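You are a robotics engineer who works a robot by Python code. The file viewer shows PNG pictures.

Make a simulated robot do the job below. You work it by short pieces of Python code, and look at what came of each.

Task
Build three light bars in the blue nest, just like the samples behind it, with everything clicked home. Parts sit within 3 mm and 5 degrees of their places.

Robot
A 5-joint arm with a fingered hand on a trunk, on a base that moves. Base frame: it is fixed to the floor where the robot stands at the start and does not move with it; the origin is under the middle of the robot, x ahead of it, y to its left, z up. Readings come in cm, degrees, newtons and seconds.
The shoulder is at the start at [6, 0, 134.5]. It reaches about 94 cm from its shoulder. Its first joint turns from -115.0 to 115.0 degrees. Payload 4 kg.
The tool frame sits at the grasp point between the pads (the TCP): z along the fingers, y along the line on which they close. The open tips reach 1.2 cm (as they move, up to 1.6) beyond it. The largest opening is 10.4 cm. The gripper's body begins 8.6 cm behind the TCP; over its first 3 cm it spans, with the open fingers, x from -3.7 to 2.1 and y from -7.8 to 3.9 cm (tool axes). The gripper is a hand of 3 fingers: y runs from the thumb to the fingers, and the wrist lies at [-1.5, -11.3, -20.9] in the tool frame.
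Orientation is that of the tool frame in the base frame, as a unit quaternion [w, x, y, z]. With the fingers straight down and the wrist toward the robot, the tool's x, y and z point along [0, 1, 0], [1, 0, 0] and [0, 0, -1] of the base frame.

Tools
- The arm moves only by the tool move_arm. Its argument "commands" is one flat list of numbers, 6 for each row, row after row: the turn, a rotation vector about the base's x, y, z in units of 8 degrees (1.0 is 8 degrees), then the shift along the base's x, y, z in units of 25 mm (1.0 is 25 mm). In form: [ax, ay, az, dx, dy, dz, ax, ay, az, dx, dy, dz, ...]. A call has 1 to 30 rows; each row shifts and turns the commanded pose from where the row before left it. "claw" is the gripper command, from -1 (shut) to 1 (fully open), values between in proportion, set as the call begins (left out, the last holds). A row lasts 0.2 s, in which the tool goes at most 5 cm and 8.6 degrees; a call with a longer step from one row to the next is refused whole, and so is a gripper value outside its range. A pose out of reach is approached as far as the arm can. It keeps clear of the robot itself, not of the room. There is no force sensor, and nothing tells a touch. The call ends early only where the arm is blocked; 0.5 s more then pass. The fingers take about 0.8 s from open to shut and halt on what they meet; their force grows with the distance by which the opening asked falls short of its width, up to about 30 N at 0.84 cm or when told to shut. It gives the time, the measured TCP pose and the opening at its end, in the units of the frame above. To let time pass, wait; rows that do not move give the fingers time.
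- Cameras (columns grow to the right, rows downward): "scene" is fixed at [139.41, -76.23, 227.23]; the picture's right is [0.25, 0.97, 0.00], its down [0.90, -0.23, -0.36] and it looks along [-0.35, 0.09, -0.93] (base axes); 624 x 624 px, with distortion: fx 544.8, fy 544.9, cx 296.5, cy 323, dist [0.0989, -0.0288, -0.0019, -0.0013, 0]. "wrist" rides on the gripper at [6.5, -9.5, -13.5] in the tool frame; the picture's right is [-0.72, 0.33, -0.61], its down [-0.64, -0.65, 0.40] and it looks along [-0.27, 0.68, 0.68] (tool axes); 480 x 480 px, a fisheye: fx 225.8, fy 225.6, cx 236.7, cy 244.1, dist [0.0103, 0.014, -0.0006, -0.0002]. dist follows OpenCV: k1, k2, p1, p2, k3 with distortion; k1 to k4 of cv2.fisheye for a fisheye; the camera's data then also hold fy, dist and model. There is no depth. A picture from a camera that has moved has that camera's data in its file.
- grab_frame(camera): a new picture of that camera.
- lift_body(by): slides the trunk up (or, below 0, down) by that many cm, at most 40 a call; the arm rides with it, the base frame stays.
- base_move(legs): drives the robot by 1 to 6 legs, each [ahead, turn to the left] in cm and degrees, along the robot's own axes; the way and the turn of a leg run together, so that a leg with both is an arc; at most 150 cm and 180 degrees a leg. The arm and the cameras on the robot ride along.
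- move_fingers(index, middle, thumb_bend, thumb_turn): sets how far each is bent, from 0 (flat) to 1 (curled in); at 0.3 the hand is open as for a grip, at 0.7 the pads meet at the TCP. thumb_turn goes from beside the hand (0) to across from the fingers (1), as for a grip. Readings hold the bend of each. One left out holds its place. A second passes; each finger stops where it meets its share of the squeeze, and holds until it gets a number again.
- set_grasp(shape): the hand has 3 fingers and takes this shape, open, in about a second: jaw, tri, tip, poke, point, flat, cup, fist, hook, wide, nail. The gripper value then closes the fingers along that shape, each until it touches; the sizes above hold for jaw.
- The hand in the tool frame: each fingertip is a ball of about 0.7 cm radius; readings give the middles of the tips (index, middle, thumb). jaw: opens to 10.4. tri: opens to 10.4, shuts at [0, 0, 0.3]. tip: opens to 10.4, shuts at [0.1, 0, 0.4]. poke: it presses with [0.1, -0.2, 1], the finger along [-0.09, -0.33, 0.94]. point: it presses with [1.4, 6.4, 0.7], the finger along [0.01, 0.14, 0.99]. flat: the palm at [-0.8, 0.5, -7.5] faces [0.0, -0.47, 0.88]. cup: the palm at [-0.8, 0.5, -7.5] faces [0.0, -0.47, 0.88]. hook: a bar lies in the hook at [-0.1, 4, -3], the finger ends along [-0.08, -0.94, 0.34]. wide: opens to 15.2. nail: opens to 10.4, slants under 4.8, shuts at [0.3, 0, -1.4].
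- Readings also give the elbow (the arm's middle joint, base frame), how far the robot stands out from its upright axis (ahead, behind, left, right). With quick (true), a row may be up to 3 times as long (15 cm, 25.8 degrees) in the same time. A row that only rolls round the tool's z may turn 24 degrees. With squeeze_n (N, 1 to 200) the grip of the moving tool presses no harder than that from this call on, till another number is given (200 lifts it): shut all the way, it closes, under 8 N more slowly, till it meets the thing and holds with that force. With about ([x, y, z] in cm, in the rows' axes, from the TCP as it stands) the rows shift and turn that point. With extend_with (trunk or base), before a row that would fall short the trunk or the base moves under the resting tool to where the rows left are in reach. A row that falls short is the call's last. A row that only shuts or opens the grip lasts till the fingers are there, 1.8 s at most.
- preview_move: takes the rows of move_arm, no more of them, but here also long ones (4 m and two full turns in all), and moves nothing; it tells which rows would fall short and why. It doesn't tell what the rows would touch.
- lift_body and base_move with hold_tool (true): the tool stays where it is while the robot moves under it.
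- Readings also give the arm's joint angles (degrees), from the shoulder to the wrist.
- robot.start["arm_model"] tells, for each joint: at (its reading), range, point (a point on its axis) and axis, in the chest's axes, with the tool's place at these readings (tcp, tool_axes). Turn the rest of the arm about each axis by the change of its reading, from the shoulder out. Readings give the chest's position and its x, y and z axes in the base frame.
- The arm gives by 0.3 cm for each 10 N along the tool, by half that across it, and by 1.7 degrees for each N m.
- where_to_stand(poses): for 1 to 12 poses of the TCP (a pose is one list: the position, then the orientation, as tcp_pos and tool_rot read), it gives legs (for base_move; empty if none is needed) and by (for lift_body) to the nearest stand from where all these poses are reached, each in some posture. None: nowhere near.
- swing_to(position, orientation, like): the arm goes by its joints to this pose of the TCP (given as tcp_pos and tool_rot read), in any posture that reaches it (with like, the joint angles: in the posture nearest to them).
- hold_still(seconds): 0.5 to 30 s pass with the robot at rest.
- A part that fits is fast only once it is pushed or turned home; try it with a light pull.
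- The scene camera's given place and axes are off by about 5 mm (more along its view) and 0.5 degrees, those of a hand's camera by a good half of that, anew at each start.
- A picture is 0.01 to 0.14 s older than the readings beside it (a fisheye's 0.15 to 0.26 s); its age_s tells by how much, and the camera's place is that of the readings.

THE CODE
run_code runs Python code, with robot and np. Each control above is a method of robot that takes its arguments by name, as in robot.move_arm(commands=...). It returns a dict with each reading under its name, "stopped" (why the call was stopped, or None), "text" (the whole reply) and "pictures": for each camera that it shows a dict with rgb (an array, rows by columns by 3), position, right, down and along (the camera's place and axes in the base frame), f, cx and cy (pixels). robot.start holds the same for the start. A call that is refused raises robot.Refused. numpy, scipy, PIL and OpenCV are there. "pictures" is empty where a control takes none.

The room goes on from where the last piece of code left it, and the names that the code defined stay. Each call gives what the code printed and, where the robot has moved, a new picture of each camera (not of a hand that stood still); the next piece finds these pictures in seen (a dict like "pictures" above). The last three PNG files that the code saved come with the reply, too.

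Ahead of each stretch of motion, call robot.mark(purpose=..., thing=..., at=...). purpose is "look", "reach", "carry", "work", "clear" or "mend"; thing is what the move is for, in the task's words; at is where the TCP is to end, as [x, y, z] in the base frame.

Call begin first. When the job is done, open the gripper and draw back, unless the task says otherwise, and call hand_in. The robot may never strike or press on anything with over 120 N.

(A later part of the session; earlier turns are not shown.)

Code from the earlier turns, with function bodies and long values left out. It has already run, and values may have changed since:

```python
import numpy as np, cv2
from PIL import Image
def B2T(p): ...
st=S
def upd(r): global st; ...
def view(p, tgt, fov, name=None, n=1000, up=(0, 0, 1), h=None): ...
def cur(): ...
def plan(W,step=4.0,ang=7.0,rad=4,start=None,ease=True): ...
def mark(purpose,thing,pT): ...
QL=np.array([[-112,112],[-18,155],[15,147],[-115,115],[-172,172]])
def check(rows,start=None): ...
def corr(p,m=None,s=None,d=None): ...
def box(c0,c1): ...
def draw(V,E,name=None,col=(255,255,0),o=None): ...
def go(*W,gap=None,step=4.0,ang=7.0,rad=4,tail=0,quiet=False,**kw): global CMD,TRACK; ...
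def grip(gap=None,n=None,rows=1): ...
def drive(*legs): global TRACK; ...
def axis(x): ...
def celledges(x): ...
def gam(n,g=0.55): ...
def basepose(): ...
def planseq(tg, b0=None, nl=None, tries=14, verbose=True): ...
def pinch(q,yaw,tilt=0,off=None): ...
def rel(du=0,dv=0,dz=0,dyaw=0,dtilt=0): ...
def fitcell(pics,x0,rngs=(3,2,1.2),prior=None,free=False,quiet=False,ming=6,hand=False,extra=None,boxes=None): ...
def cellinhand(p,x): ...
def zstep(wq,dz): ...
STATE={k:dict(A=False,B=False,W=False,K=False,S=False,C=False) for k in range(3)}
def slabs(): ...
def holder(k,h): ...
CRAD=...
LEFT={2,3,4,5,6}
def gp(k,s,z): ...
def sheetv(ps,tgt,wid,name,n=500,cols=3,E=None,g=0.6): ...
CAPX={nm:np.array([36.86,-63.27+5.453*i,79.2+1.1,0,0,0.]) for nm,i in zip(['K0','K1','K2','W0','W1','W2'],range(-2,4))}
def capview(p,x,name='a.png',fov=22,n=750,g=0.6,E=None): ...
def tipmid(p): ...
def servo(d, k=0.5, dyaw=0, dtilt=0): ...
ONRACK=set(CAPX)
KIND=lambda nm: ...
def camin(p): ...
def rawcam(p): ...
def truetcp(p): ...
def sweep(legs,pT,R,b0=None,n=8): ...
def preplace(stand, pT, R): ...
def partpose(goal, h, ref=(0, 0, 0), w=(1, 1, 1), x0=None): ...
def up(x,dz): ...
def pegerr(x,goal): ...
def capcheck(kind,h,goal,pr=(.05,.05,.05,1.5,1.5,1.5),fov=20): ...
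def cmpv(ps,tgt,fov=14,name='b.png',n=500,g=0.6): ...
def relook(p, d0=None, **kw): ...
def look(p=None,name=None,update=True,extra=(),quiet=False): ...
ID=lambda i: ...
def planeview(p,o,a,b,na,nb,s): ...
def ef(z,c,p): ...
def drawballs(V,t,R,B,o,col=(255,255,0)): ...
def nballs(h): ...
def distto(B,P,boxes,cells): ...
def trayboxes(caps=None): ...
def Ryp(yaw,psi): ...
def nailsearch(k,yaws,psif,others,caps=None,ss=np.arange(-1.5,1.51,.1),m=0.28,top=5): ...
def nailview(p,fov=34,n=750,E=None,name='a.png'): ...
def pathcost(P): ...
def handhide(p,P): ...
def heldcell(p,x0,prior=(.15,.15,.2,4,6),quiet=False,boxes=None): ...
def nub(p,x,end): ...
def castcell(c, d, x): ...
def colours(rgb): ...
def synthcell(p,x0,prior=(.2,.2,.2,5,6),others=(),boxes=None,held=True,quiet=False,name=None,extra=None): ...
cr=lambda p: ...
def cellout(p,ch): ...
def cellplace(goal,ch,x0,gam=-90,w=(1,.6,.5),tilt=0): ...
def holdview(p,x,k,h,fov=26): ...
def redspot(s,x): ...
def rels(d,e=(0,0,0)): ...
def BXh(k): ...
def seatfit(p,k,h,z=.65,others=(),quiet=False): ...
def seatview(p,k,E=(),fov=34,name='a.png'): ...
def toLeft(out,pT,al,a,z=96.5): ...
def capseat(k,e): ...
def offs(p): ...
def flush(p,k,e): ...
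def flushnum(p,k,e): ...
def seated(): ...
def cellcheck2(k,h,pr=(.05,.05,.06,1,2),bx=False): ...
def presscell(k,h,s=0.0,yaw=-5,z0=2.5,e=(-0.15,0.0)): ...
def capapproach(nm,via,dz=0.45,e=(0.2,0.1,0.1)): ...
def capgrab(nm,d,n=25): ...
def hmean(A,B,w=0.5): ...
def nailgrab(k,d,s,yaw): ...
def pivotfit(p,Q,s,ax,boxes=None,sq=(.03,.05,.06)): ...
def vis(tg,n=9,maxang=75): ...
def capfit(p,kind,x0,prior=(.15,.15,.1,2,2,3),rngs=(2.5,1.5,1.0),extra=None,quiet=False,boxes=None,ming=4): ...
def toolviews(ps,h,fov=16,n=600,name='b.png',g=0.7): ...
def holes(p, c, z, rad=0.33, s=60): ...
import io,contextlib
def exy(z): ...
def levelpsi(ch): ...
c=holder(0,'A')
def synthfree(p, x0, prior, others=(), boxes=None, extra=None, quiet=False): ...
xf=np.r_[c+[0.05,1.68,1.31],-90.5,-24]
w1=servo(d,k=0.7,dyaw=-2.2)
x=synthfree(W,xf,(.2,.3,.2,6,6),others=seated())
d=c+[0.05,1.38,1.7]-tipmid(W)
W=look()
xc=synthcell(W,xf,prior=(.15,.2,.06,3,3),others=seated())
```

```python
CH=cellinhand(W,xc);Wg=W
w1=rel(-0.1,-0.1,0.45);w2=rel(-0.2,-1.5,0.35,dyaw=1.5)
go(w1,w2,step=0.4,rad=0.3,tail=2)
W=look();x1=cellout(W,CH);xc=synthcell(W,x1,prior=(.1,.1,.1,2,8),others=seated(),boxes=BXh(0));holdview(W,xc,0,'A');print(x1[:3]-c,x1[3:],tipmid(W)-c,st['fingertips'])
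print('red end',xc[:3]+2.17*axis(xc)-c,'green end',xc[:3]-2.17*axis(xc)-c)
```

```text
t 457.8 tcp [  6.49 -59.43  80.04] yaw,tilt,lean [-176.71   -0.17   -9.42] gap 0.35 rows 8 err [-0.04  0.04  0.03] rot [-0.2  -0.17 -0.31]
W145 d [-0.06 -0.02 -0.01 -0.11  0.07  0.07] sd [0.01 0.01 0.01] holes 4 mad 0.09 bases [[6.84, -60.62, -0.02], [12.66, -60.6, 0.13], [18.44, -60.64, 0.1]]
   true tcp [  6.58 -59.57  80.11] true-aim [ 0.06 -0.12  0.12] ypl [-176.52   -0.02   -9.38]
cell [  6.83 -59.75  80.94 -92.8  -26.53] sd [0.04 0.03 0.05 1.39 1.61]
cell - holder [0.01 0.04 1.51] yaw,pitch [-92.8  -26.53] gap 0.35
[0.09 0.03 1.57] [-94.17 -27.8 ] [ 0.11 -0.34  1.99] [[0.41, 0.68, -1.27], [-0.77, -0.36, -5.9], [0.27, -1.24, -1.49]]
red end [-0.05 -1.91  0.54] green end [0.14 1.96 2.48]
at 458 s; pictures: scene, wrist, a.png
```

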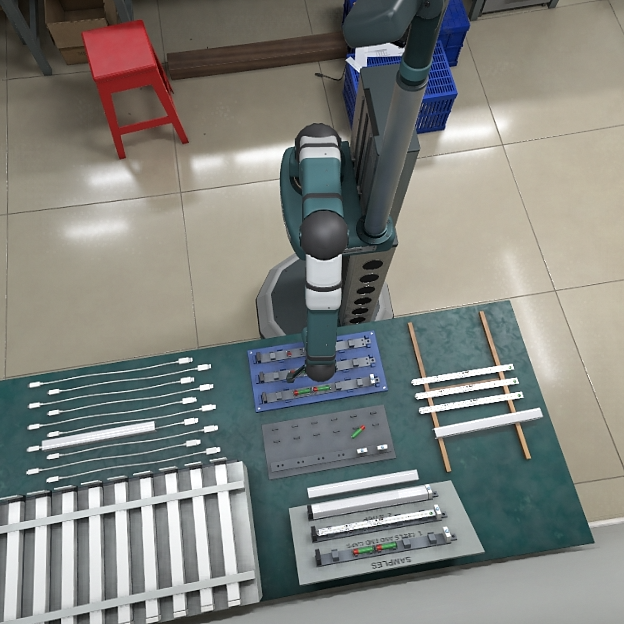

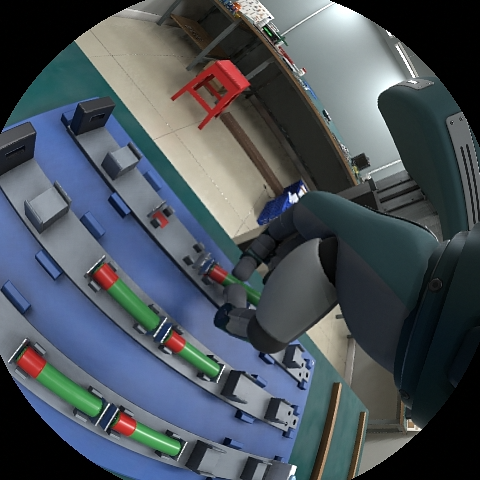

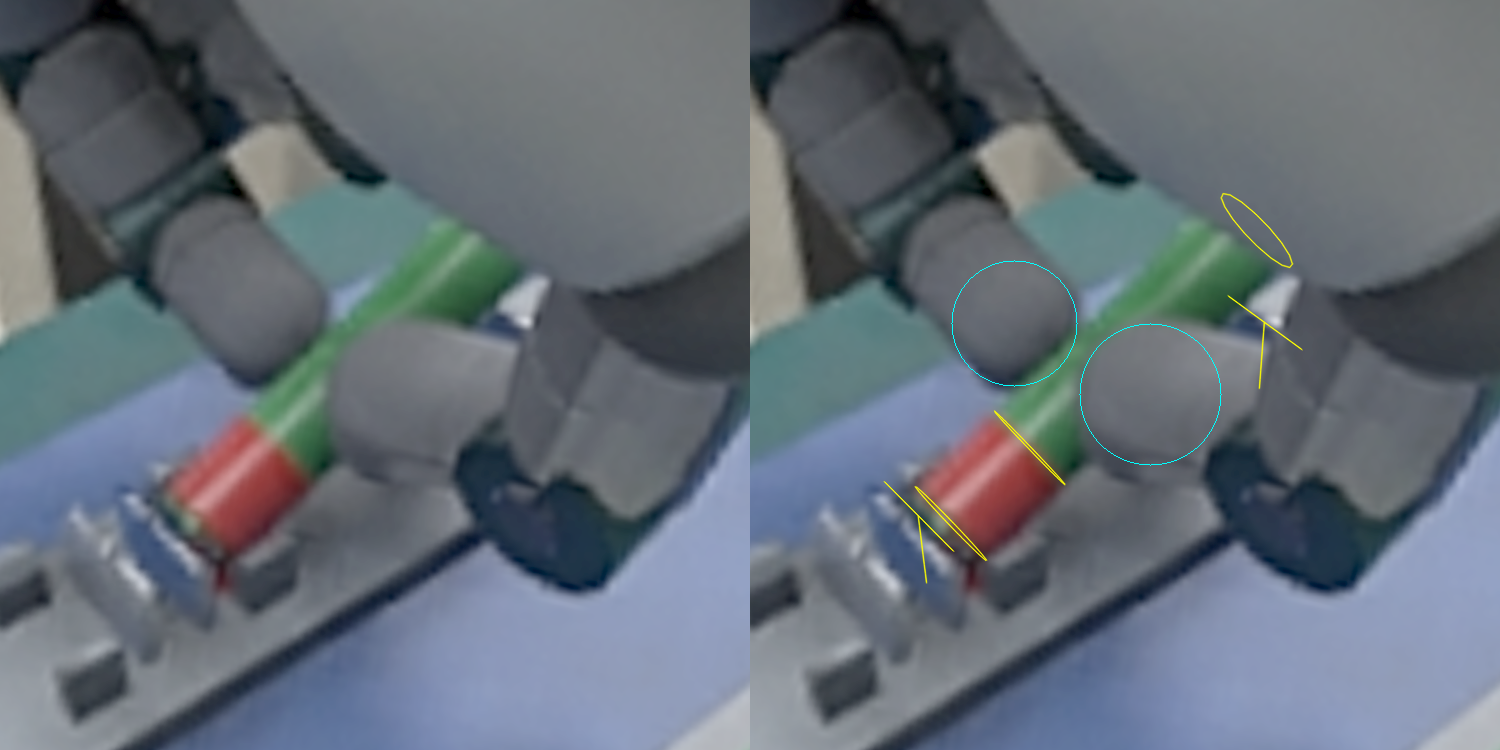

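```python
go(rel(0,0.1,-0.65),step=0.25,tail=2)
W=look();x1=cellout(W,CH);x1[4]=-12;xc=synthcell(W,x1,prior=(.06,.15,.15,2,8),others=seated(),boxes=BXh(0));holdview(W,xc,0,'A');print(tipmid(W)-c,st['fingertips'])
print('red end',xc[:3]+2.17*axis(xc)-c,'green end',xc[:3]-2.17*axis(xc)-c)
```

```text
t 459.1 tcp [  6.52 -59.36  79.51] yaw,tilt,lean [-176.63   -0.1    -9.33] gap 0.46 rows 6 err [-0.01 -0.01  0.17] rot [-0.14 -0.09 -0.22]
W146 d [-0.02 -0.15 -0.03 -0.2   0.12  0.09] sd [0.01 0.01 0.01] holes 4 mad 0.10 bases [[6.84, -60.55, -0.04], [12.65, -60.61, 0.17], [18.44, -60.64, 0.1]]
   true tcp [  6.58 -59.42  79.48] true-aim [ 0.07 -0.06  0.14] ypl [-176.48   -0.07   -9.19]
cell [  6.83 -59.59  80.45 -94.62 -17.22] sd [0.04 0.03 0.05 1.51 1.68]
cell - holder [-0.    0.17  1.02] yaw,pitch [-94.62 -17.22] gap 0.46
[ 0.13 -0.23  1.44] [[0.37, 0.73, -1.34], [-0.77, -0.36, -5.9], [0.38, -1.33, -1.61]]
red end [-0.13 -1.88  0.37] green end [0.21 2.25 1.66]
at 459 s; pictures: scene, wrist, a.png
```

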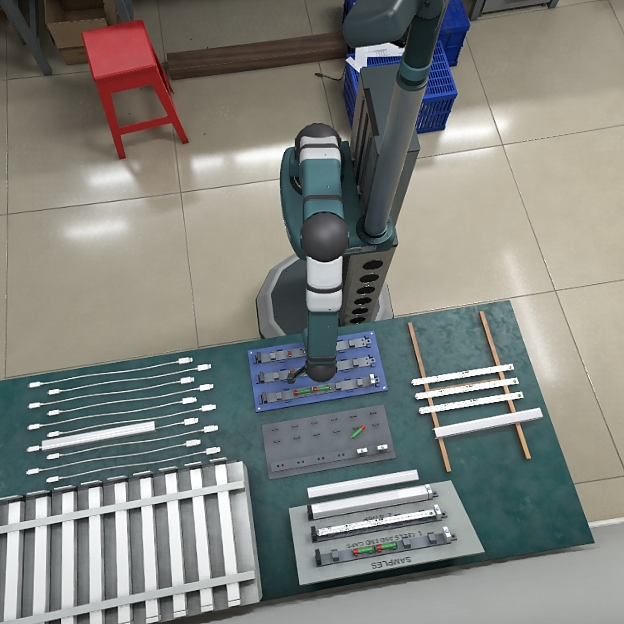

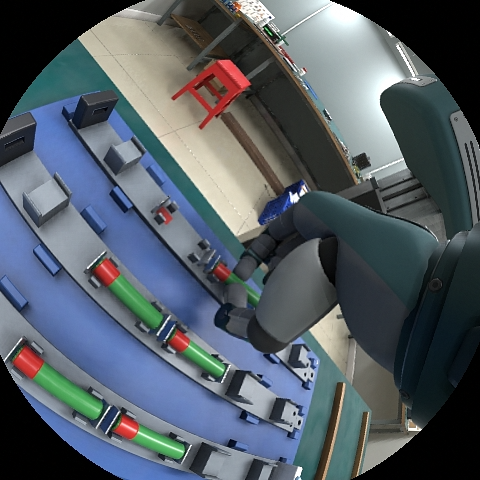

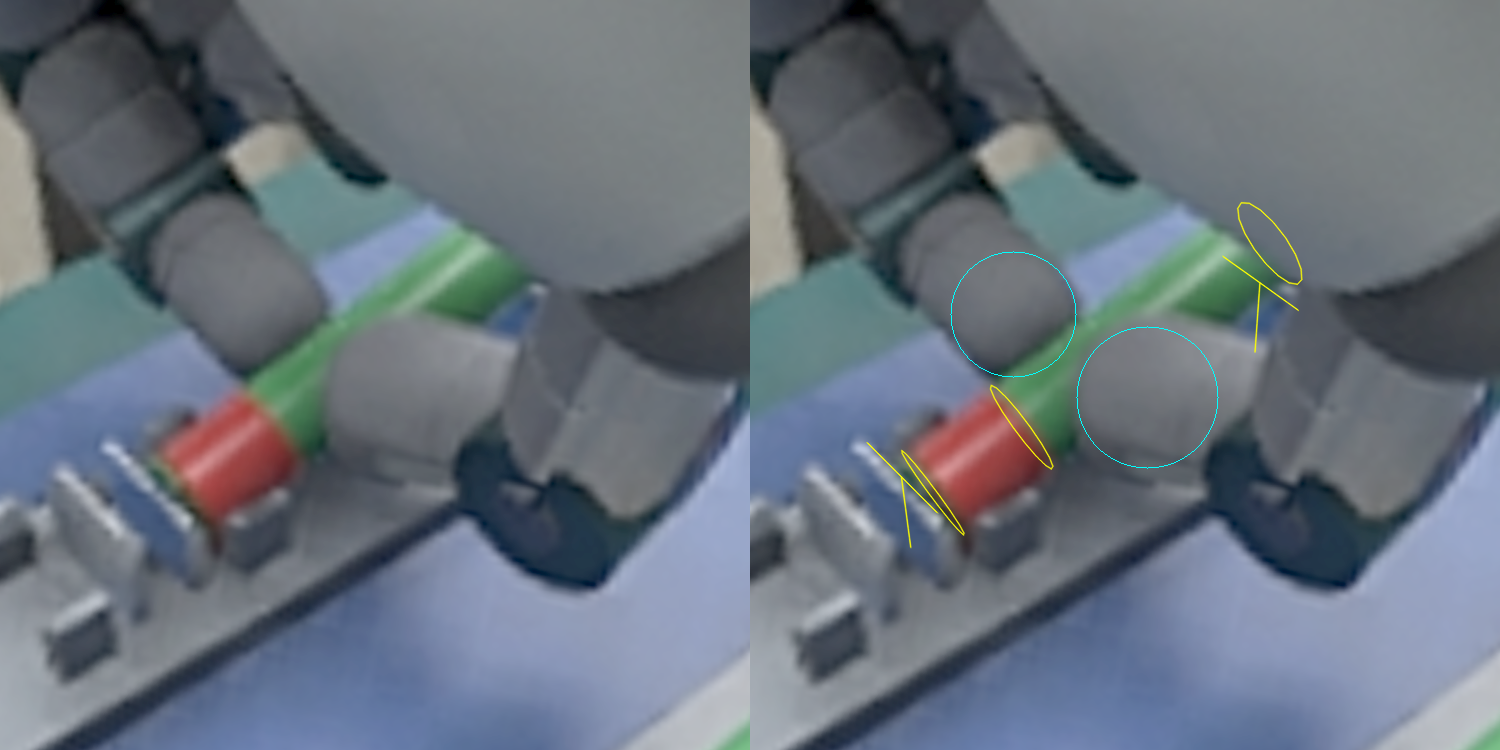

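```python
w1=rel(-0.03,-0.24,0.03);go(w1,zstep(w1,-0.25),step=0.2,rad=0.1,tail=2)
W=look();x1=xc+[0,-0.2,-0.1,2,5];xc=synthcell(W,x1,prior=(.06,.15,.15,2,8),others=seated(),boxes=BXh(0));holdview(W,xc,0,'A');print(tipmid(W)-c,st['fingertips'])
print('red end',xc[:3]+2.17*axis(xc)-c,'green end',xc[:3]-2.17*axis(xc)-c)
```

```text
t 460.4 tcp [  6.53 -59.38  79.26] yaw,tilt,lean [-176.7    -0.01   -9.41] gap 0.45 rows 6 err [0.05 0.22 0.15] rot [-0.41 -0.02 -0.3 ]
W147 d [ 0.03 -0.3  -0.03 -0.16  0.12  0.09] sd [0.01 0.01 0.01] holes 4 mad 0.09 bases [[6.84, -60.63, -0.02], [12.65, -60.61, 0.18], [18.44, -60.65, 0.08]]
   true tcp [  6.58 -59.55  79.39] true-aim [0.1  0.04 0.28] ypl [-176.61   -0.03   -9.29]
cell [  6.83 -59.65  80.41 -98.31 -19.76] sd [0.04 0.02 0.04 0.95 1.03]
cell - holder [-0.    0.14  0.98] yaw,pitch [-98.31 -19.76] gap 0.45
[ 0.13 -0.37  1.36] [[0.37, 0.73, -1.34], [-0.77, -0.36, -5.9], [0.38, -1.33, -1.61]]
red end [-0.25 -1.9   0.24] green end [0.34 2.14 1.71]
at 460 s; pictures: scene, wrist, a.png
```

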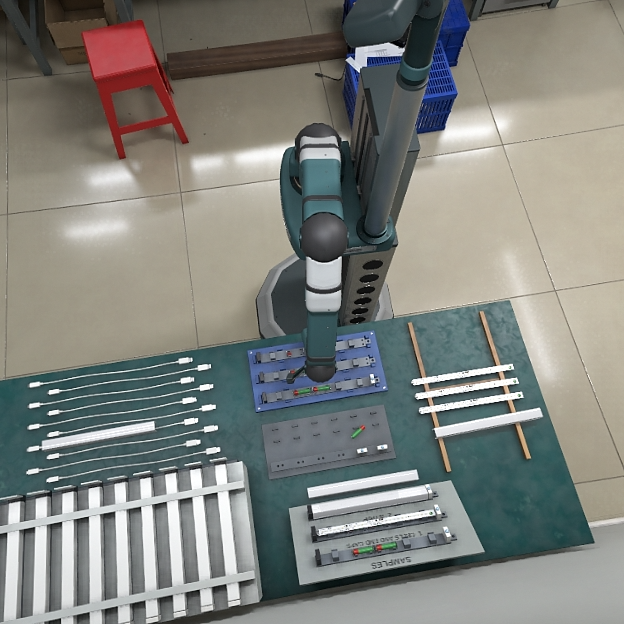

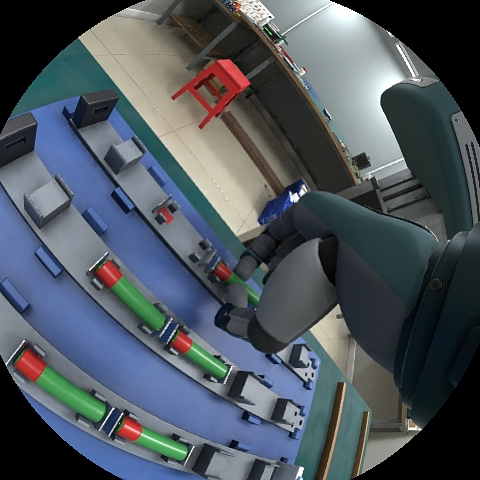

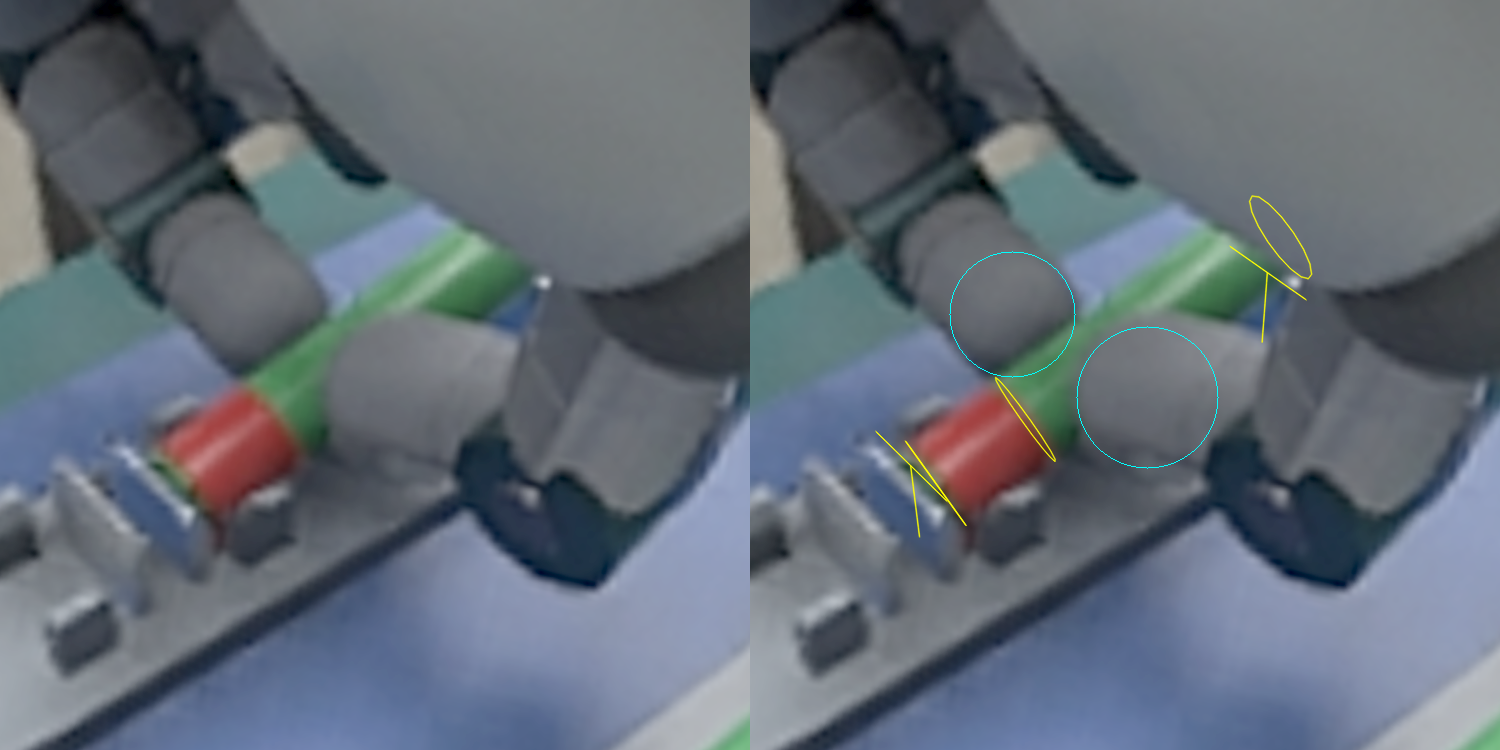

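```python
mark('clear','cell',B2T(cur()[0])+[0,0,4.3])
go(rel(0,0.1,0.12),gap=1.6,squeeze_n=30,tail=1,quiet=True)
go(rel(0,0,4.3),step=1.5)
upd(robot.set_grasp(shape='tip'))
STATE[0]['A']=True
W=look();c=holder(0,'A');x=seatfit(W,0,'A',z=0.95);seatview(W,0,E=[x])
```

```text
t 462.6 tcp [  6.64 -59.61  83.59] yaw,tilt,lean [-176.71   -0.09   -9.5 ] gap 1.61 rows 4 err [ 0.15 -0.13  0.06] rot [-0.17 -0.08 -0.31]
W148 d [-0.01 -0.2   0.01 -0.11  0.05  0.04] sd [0.01 0.01 0.01] holes 5 mad 0.11 bases [[6.83, -60.64, -0.01], [12.65, -60.59, 0.16], [18.45, -60.64, 0.06]]
   true tcp [  6.53 -59.59  83.69] true-aim [ 0.05 -0.1   0.16] ypl [-176.56    0.01   -9.33]
0 A off [-0.   -0.06  1.03] yaw -90.2  red end 0.60 green end 1.46
at 463 s; pictures: scene, wrist, a.png
```

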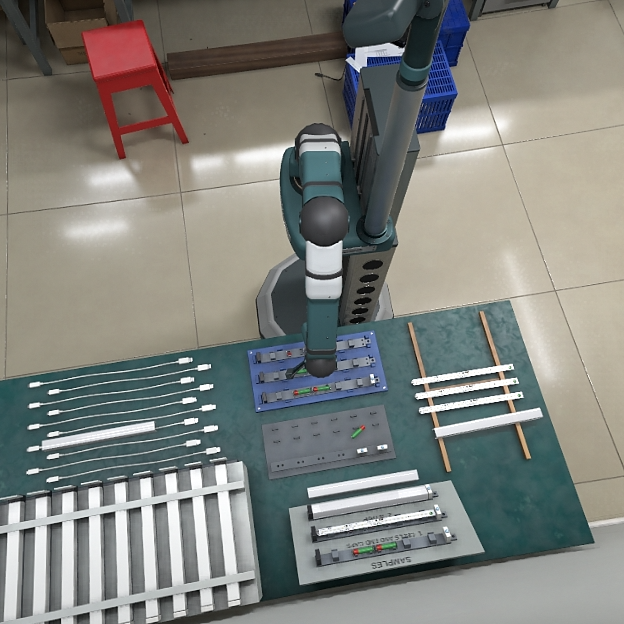

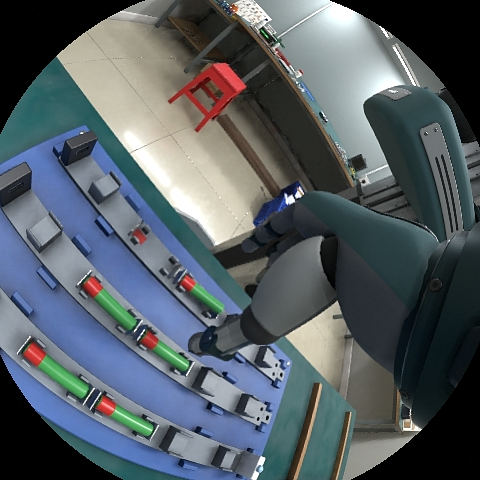

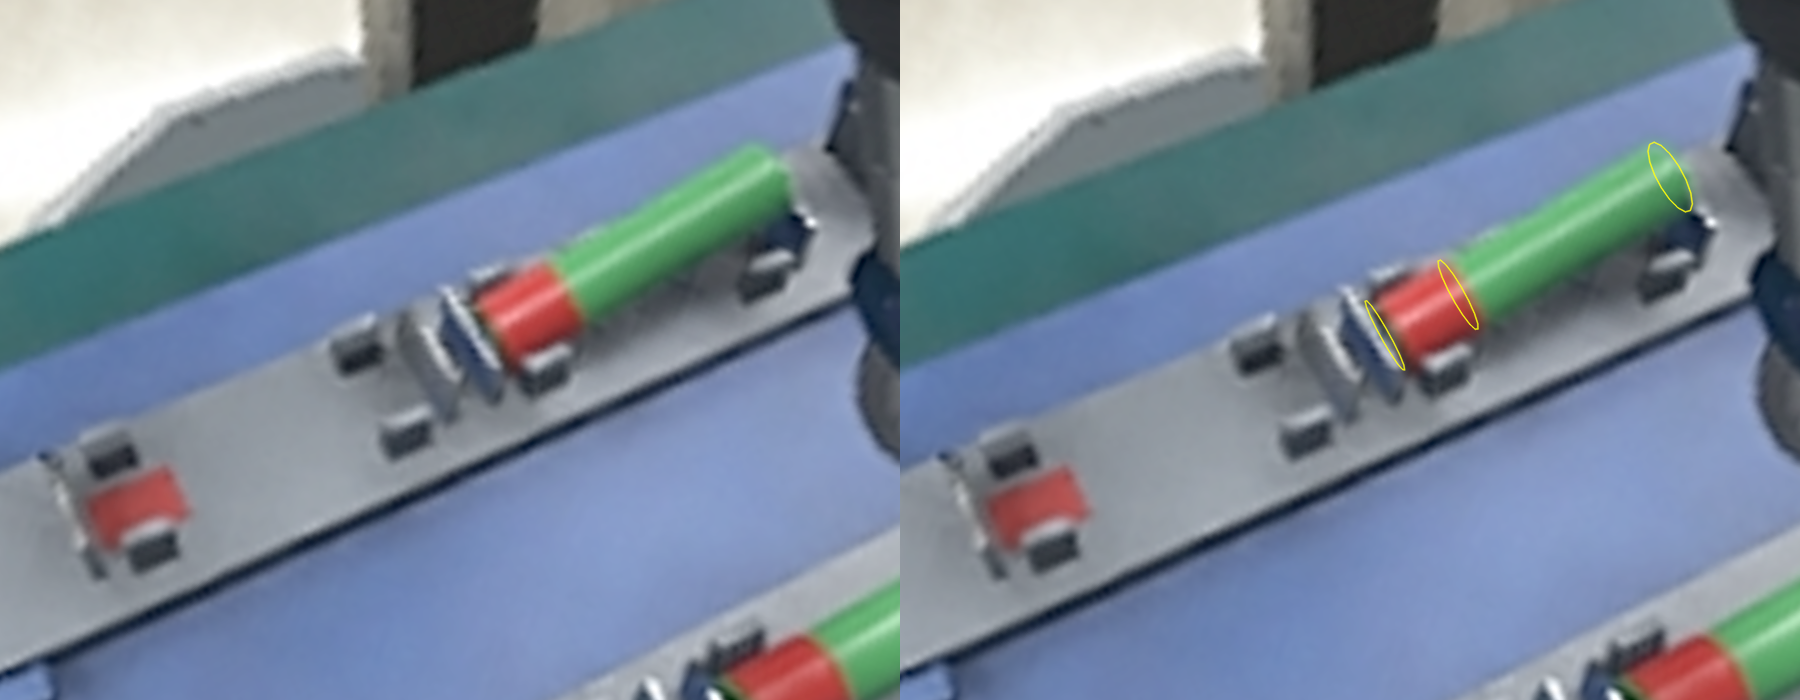

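```python
for pr in ((.04,.2,.3,1.5,6),(.02,.3,.3,.5,6)):
    x=fitcell([W],np.r_[c+[0,0,1.0],-90,-12],prior=pr,rngs=(3,2,1.2),boxes=BXh(0),hand=True,quiet=True);print(x[:3]-c,x[3:],'green bottom corner',x[:3]-2.175*axis(x)+0.52*np.array([0,-axis(x)[2],axis(x)[1]])-c)
    x=synthfree(W,np.r_[c+[0,0,1.0],-90,-12],pr,others=seated()[1:],boxes=BXh(0),quiet=True);print(x[:3]-c,x[3:],'green bottom corner',x[:3]-2.175*axis(x)+0.52*np.array([0,-axis(x)[2],axis(x)[1]])-c)
V=view(corr(W),c+[0,0,1],22,n=950,h=700);o=V['rgb'].copy();draw(V,celledges(x),o=o)
for lo,hi in BXh(0)[:2]: draw(V,box(lo,hi),o=o,col=(0,255,255))
Image.fromarray(np.hstack([V['rgb'],o])).save('a.png');gam('a.png',.7)
# the same holder on the middle base with its cell seated, and that cell before its press
sheetv([ID('W117'),ID('W119'),W],holder(1,'A')+[0,0,.6],6,'b.png',n=600)
```

```text
[ 0.01 -0.07  1.05] [-90.46 -12.32] green bottom corner [0.03 2.17 1.01]
[-0.04  0.03  0.93] [-90.43 -12.84] green bottom corner [-0.02  2.27  0.91]
[ 0.   -0.07  1.04] [-90.14 -11.87] green bottom corner [0.01 2.17 0.98]
[-0.01  0.01  0.97] [-90.15 -12.46] green bottom corner [-0.01  2.24  0.93]
at 463 s; pictures: a.png, b.png
```

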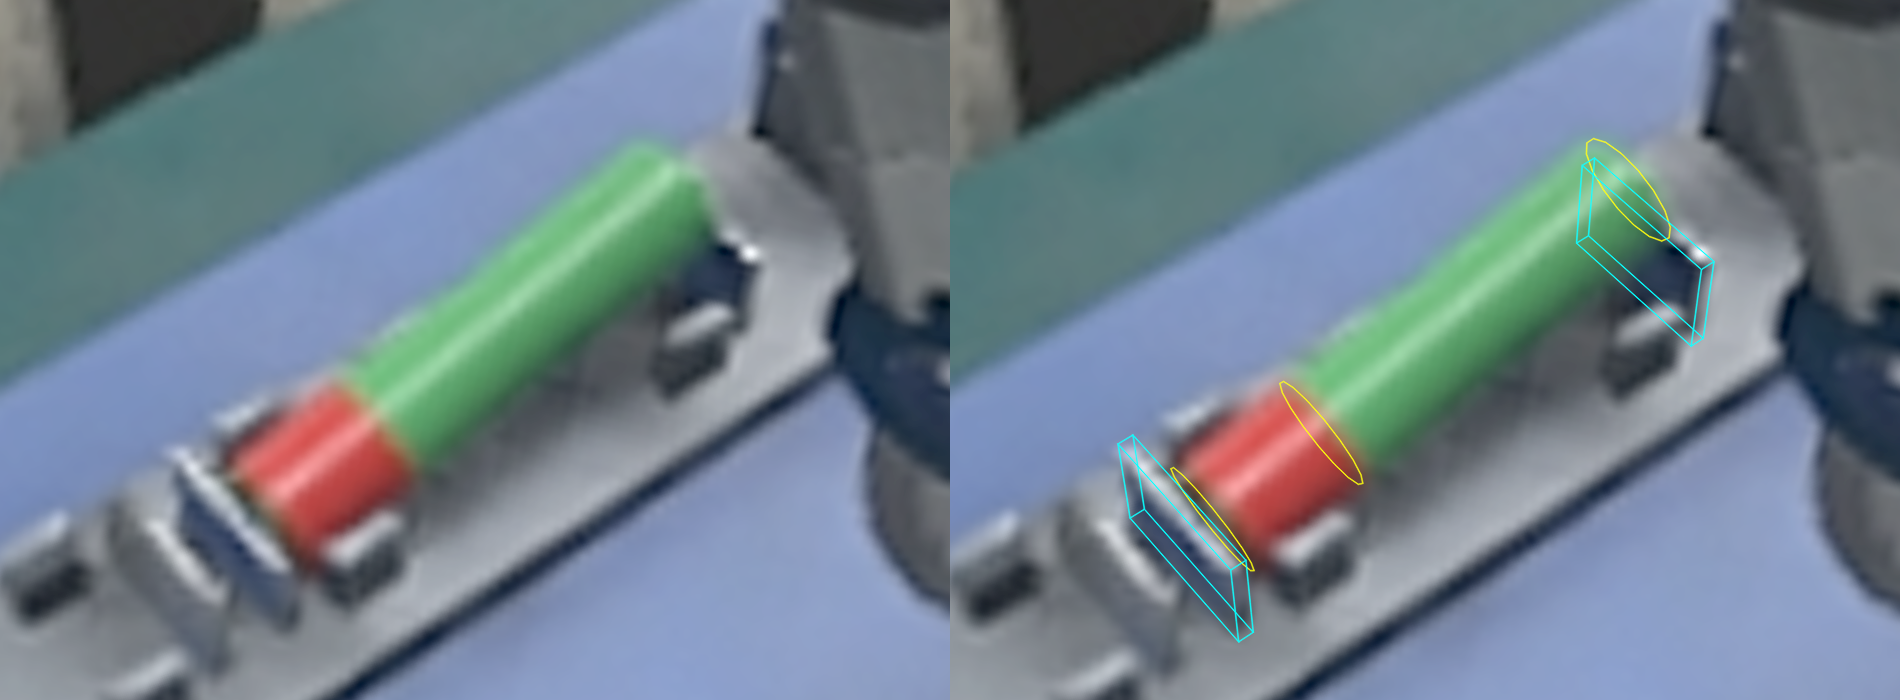

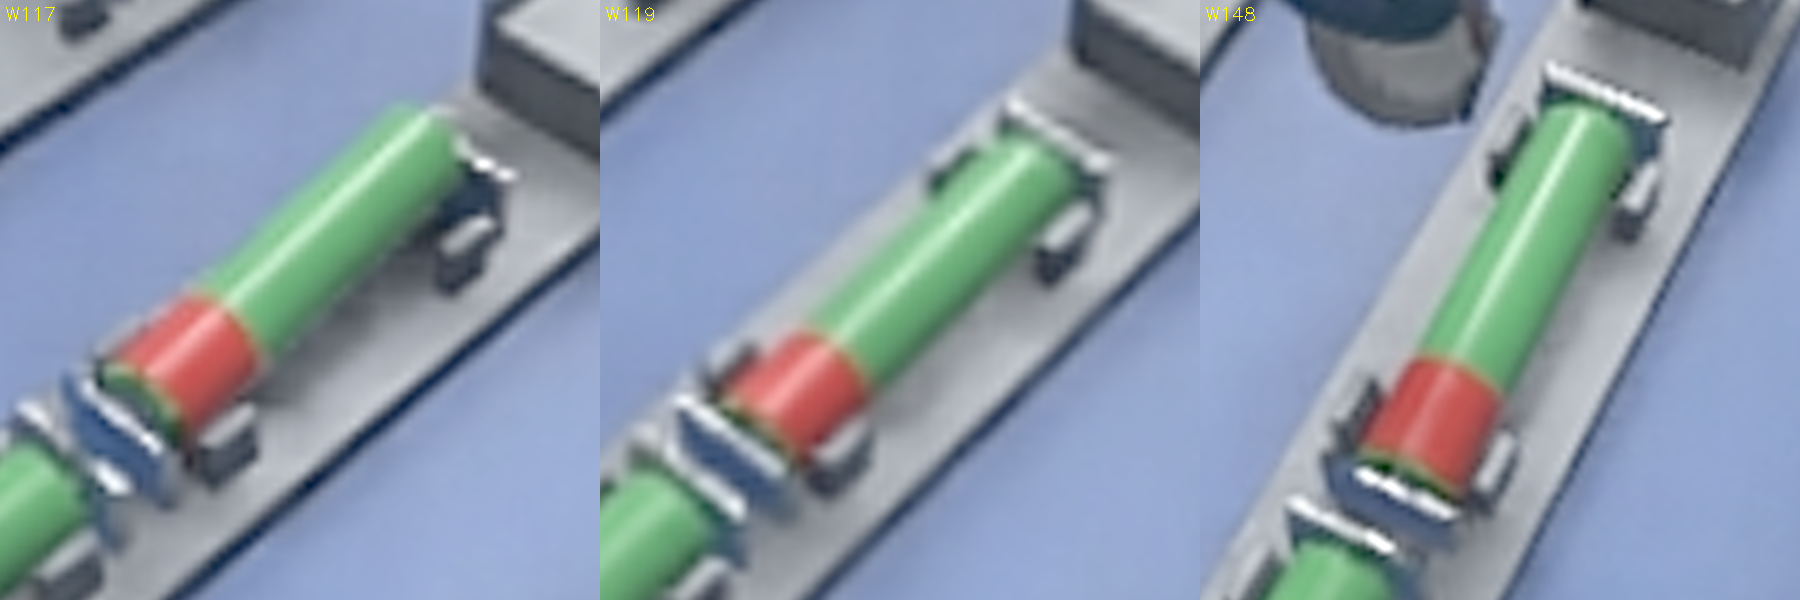

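```python
W=presscell(0,'A',s=0.45,yaw=183,e=(-0.05,0.08),z0=2.7)
x=seatfit(W,0,'A',z=0.6);seatview(W,0,E=[x])
```

```text
t 468.7 tcp [  6.56 -59.26  81.22] yaw,tilt,lean [-177.27    0.02   -8.6 ] gap 0.01 rows 7 err [-0.1  -0.03  1.03] rot [-0.12  0.01 -0.27]
tips [0.08 0.54 1.47] give [-0.05 -0.07  1.02]
0 A off [ 0.01 -0.02  0.63] yaw -90.1  red end 0.54 green end 0.72
at 469 s; pictures: scene, wrist, a.png
```

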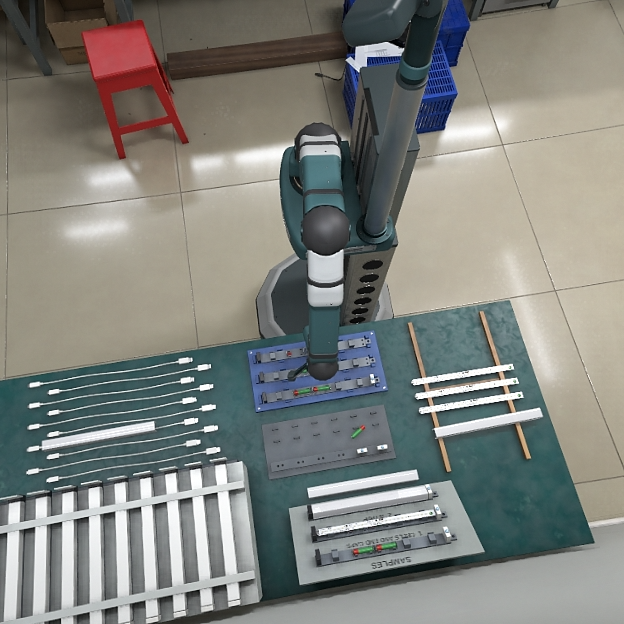

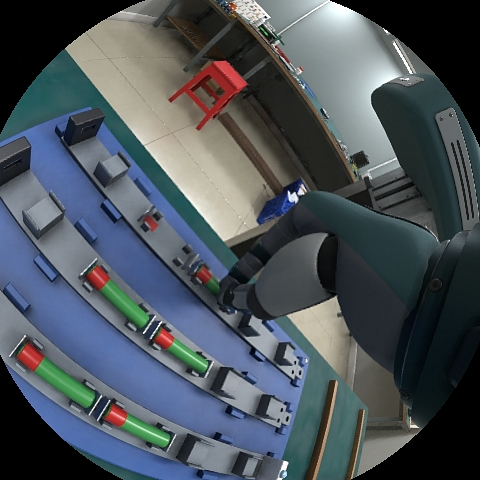

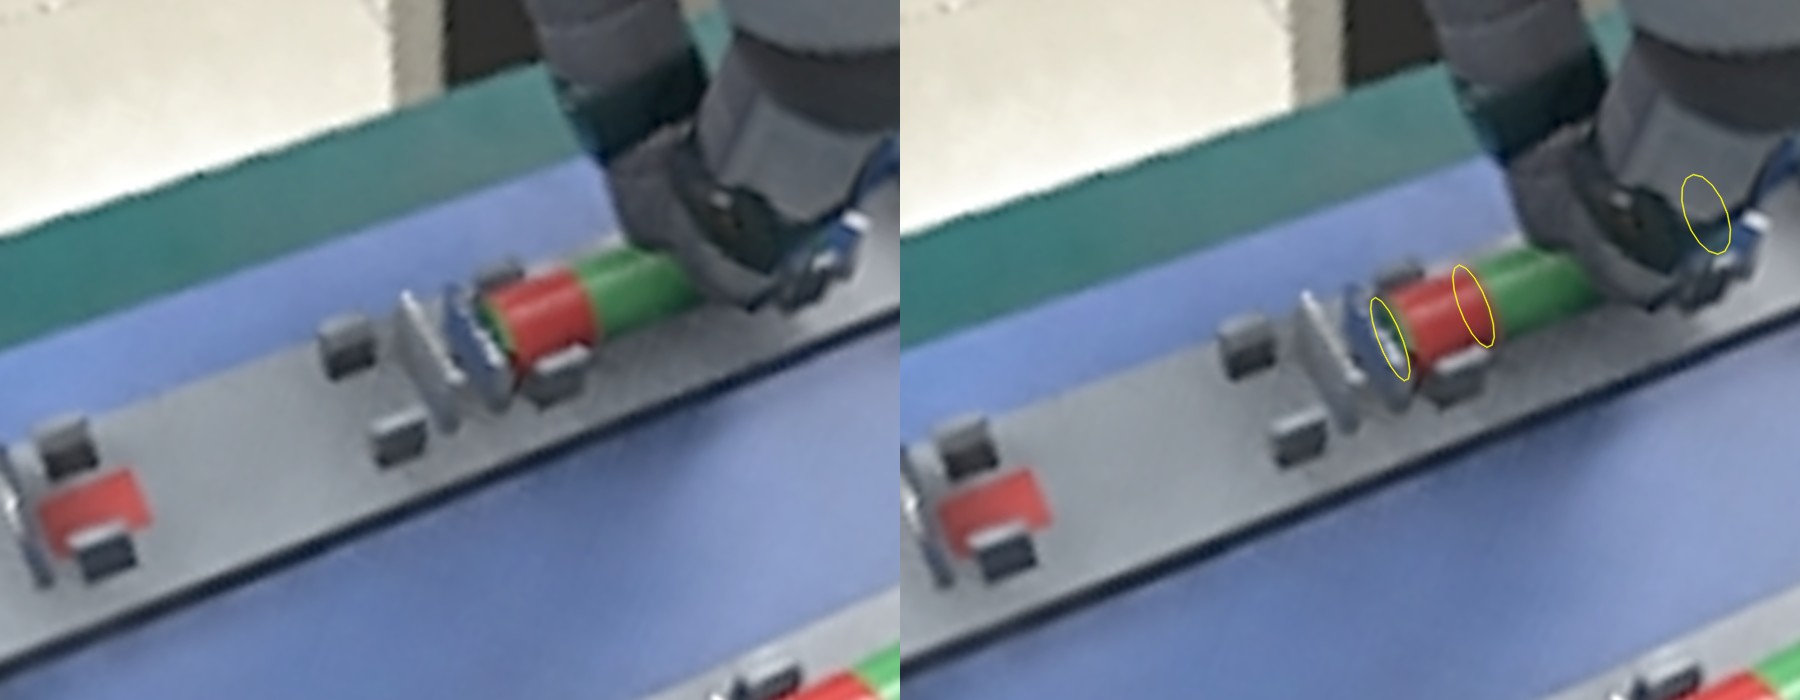

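```python
mark('clear','cell',B2T(cur()[0])+[0,0,6.5])
go(rel(0,0,7.4),step=2.5,tail=1)
W=look();x=seatfit(W,0,'A',z=0.6);x2=seatfit(W,1,'A',z=0.6);seatview(W,0,E=[x])
with contextlib.redirect_stdout(io.StringIO()): r=nailsearch(5,[32,38,44,50,56,62],lambda y:8,[],caps=['W2'],ss=np.arange(-1.6,1.61,.2))
for y in [32,38,44,50,56,62]: print(y,[round(float([t[0] for t in r if t[1]==y and abs(t[2]-s)<.01][0]),2) for s in np.arange(-1.6,1.61,.2)])
print(CRAD[-8:],LEFT,ONRACK)
for psi in (27,29):
    out=planseq([(CAPX['W1'][:3]+[0,0,.7],0,psi),(capseat(1,'W')[:3]+[0,0,.7],88,psi),(gp(5,-1.2,80.9),50,8)],nl=[1,2,1])
```

```text
t 470.9 tcp [  6.71 -59.24  87.66] yaw,tilt,lean [-177.1     0.09   -8.68] gap 0.01 rows 5 err [ 0.01 -0.02  0.07] rot [ 0.15  0.1  -0.1 ]
W150 d [-0.04 -0.01  0.04 -0.09  0.03 -0.  ] sd [0.01 0.02 0.01] holes 1 mad 0.11 bases [[6.82, -60.59, 0.03], [12.65, -60.6, 0.13], [18.46, -60.65, 0.05]]
   true tcp [  6.8  -59.38  87.78] true-aim [ 0.09 -0.15  0.19] ypl [-177.06    0.16   -8.62]
0 A off [0.04 0.06 0.72] yaw -92.2  red end 0.50 green end 0.93
1 A off [0.04 0.01 0.73] yaw -89.9  red end 0.52 green end 0.95
32 [0.13, 0.14, -0.05, -0.25, -0.45, -0.64, -0.73, -0.73, -0.61, -0.46, -0.46, -0.46, -0.47, -0.46, -0.56, -0.6, -0.55]
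38 [0.29, 0.3, 0.1, -0.1, -0.3, -0.5, -0.66, -0.73, -0.73, -0.58, -0.46, -0.46, -0.45, -0.5, -0.42, -0.45, -0.55]
44 [0.2, 0.4, 0.24, 0.04, -0.15, -0.35, -0.54, -0.68, -0.73, -0.73, -0.55, -0.46, -0.46, -0.47, -0.5, -0.4, -0.31]
50 [-0.2, 0.0, 0.2, 0.19, -0.01, -0.2, -0.39, -0.56, -0.72, -0.74, -0.68, -0.55, -0.46, -0.46, -0.54, -0.49, -0.39]
56 [-0.57, -0.38, -0.19, 0.01, 0.14, -0.05, -0.24, -0.42, -0.61, -0.73, -0.75, -0.71, -0.57, -0.46, -0.49, -0.59, -0.49]
62 [-0.85, -0.69, -0.53, -0.36, -0.17, 0.02, -0.1, -0.27, -0.45, -0.64, -0.73, -0.75, -0.75, -0.59, -0.46, -0.6, -0.59]
[([30.2, -53.279999999999994, 78], [30.56, -52.99999999999999, 79.68]), ([30.2, -51.82, 78], [30.56, -51.54, 79.68]), ([26.94, -47.82, 78], [27.3, -46.080000000000005, 79.13]), ([26.94, -47.82, 78], [27.3, -47.54, 79.68]), ([26.94, -46.36000000000001, 78], [27.3, -46.080000000000005, 79.68]), ([30.2, -47.82, 78], [30.56, -46.080000000000005, 79.13]), ([30.2, -47.82, 78], [30.56, -47.54, 79.68]), ([30.2, -46.36000000000001, 78], [30.56, -46.080000000000005, 79.68])] {5} {'W1', 'W2'}
cost 134.1
  legs [[-35.3, 2.7]] stand [-29.62 -11.83 -89.45] al -27 off 0.16 s 61.7 q 62 pen 0.02
  legs [[59.2, -0.2], [21.2, 62.4]] stand [-18.66 -88.18 -27.27] al 61 off 0.05 s 39.1 q 88 pen 0.02
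  legs [[3.2, -1.7]] stand [-15.87 -89.67 -29.01] al 42 off -0.11 s 46.9 q 71 pen 0.02
cost 144.8
  legs [[-38.1, 2.5]] stand [-29.53  -8.93 -89.61] al -29 off 0.38 s 62.7 q 61 pen 0.94
  legs [[59.8, -2.5], [21.9, 62.9]] stand [-20.25 -86.94 -29.29] al 59 off 0.05 s 38.7 q 88 pen 0.02
  legs [[5.1, -2.8]] stand [-15.87 -89.53 -32.12] al 42 off -0.12 s 47.1 q 74 pen 0.02
at 472 s; pictures: scene, wrist, a.png
```

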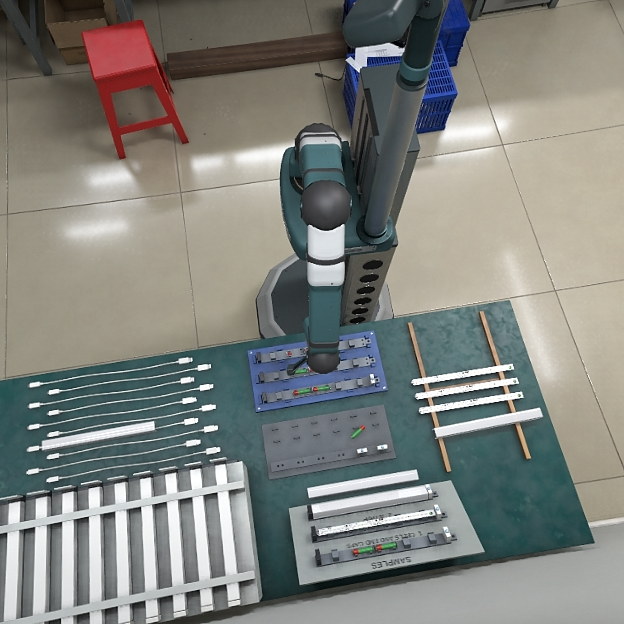

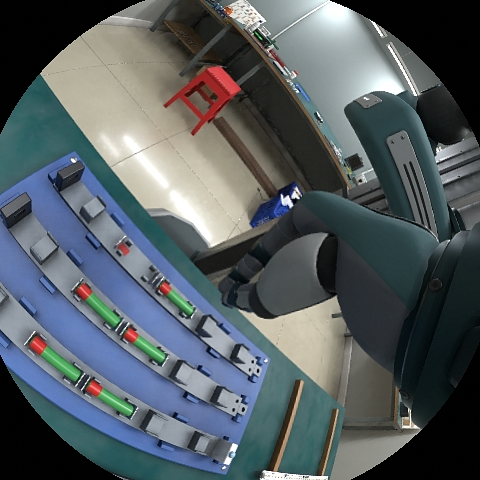

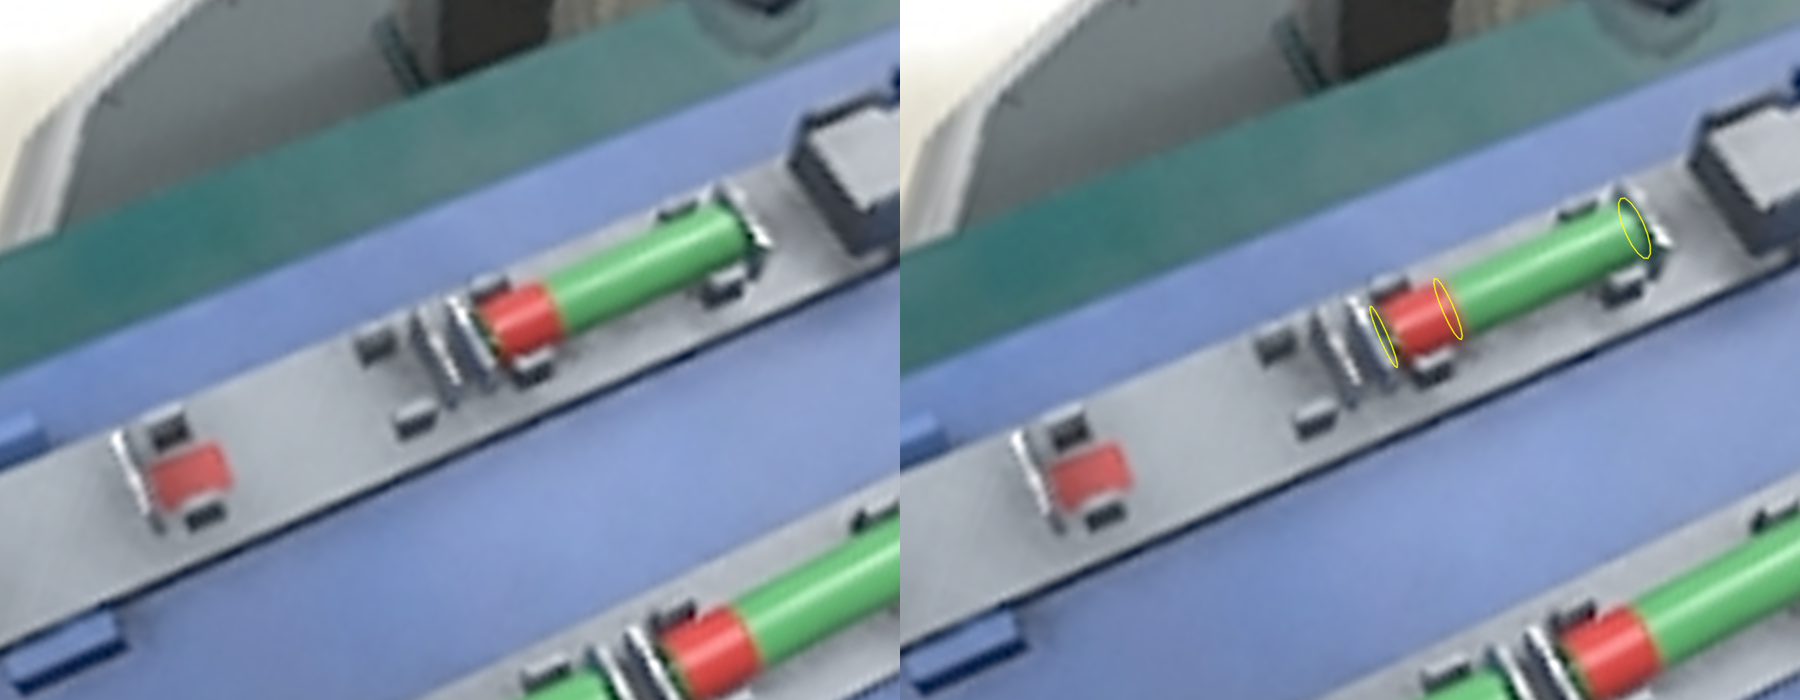

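```python
nm='W1';q=CAPX[nm][:3]+[0,0,0.5]
out=planseq([(CAPX['W1'][:3]+[0,0,.7],0,27),(capseat(1,'W')[:3]+[0,0,.7],88,27)],nl=[1,2],verbose=False);print(out[0])
mark('reach','white end cap',q)
drive(*out[0][0]);print(basepose(),B2T(cur()[0]))
Ws2=look(update=False,quiet=True)
wq=pinch(q+[-0.1,0,0.9]-np.array([0.2,0.1,0.0]),0,5);print(np.round(wq,2))
p0=B2T(cur()[0])
WP=[[p0[0]+7,p0[1]-7,93,-30,-120],[25,-42,94,0,-50],[34,-50.5,89,wq[3],wq[4]],zstep(wq,2.6),wq]
rows,end=plan(WP,4,8.2,3);Q=check(rows);print(len(rows));print(np.round(Q[::5]))
go(*WP,gap=2.6,tail=2,rad=3,ang=8.2,squeeze_n=30)
W=look();x=capfit(W,KIND(nm),CAPX[nm],prior=(.05,.05,.03,2,2,3));capview(W,x);d=np.r_[x[:2]+[-0.07,0.15],CAPX[nm][2]+0.4+0.25]-truetcp(W)[0];print('to go',d,st['fingertips'])
```

```text
(array([[-35.26,   2.73]]), array([-29.64, -11.83, -89.4 ]), np.float64(0.15583844795440527), np.float64(61.7454672897143), np.float64(62.403981982259666), np.float64(0.015953834588777954))
t 474.2 tcpT [  7.89 -21.71  87.56] al,th,ph,off [  -6.17  -37.84 -165.74   -0.13] gap 0.01 shT [-29.54 -17.02 118.48] head -89.73 q [-83.8, 49.7, 0.0, 100.7, 0.0, 67.4, 165.8]
[-29.55 -11.16 -89.73] [  7.89 -21.71  87.56]
[ 36.6  -52.31  82.02  48.29  35.14]
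28
[[-82.  49. 100.  68. 161.]
 [-71.  49.  87.  71. 113.]
 [-64.  52.  77.  60.  71.]
 [-61.  55.  72.  44.  34.]
 [-62.  56.  77.  19.  -1.]
 [-62.  63.  76.  -7. -35.]]
t 491.1 tcp [ 36.51 -52.48  81.78] yaw,tilt,lean [ -0.03   4.92 -25.56] gap 2.43 rows 30 err [-0.09 -0.17 -0.24] rot [-0.02  0.08 -0.04]
W152 d [ 0.15  0.27  0.03 -0.   -0.02  0.08] sd [0.01 0.02 0.02] holes 0 mad 0.05 bases [[6.83, -60.61, 0.01], [12.65, -60.6, 0.14], [18.45, -60.64, 0.06]]
   true tcp [ 36.67 -52.33  81.88] true-aim [ 0.07 -0.01 -0.18] ypl [  0.08   5.06 -25.64]
cap [ 36.86 -52.39  80.3    0.54  -0.06   1.27] sd [0.02 0.03 0.02 0.89 0.92 1.12] n 45 mad 0.07
to go [ 0.12  0.09 -0.93] [[-0.07, 1.93, 0.4], [-0.83, -0.46, -4.7], [-0.07, -2.06, 0.3]]
at 491 s; pictures: scene, wrist, a.png
```

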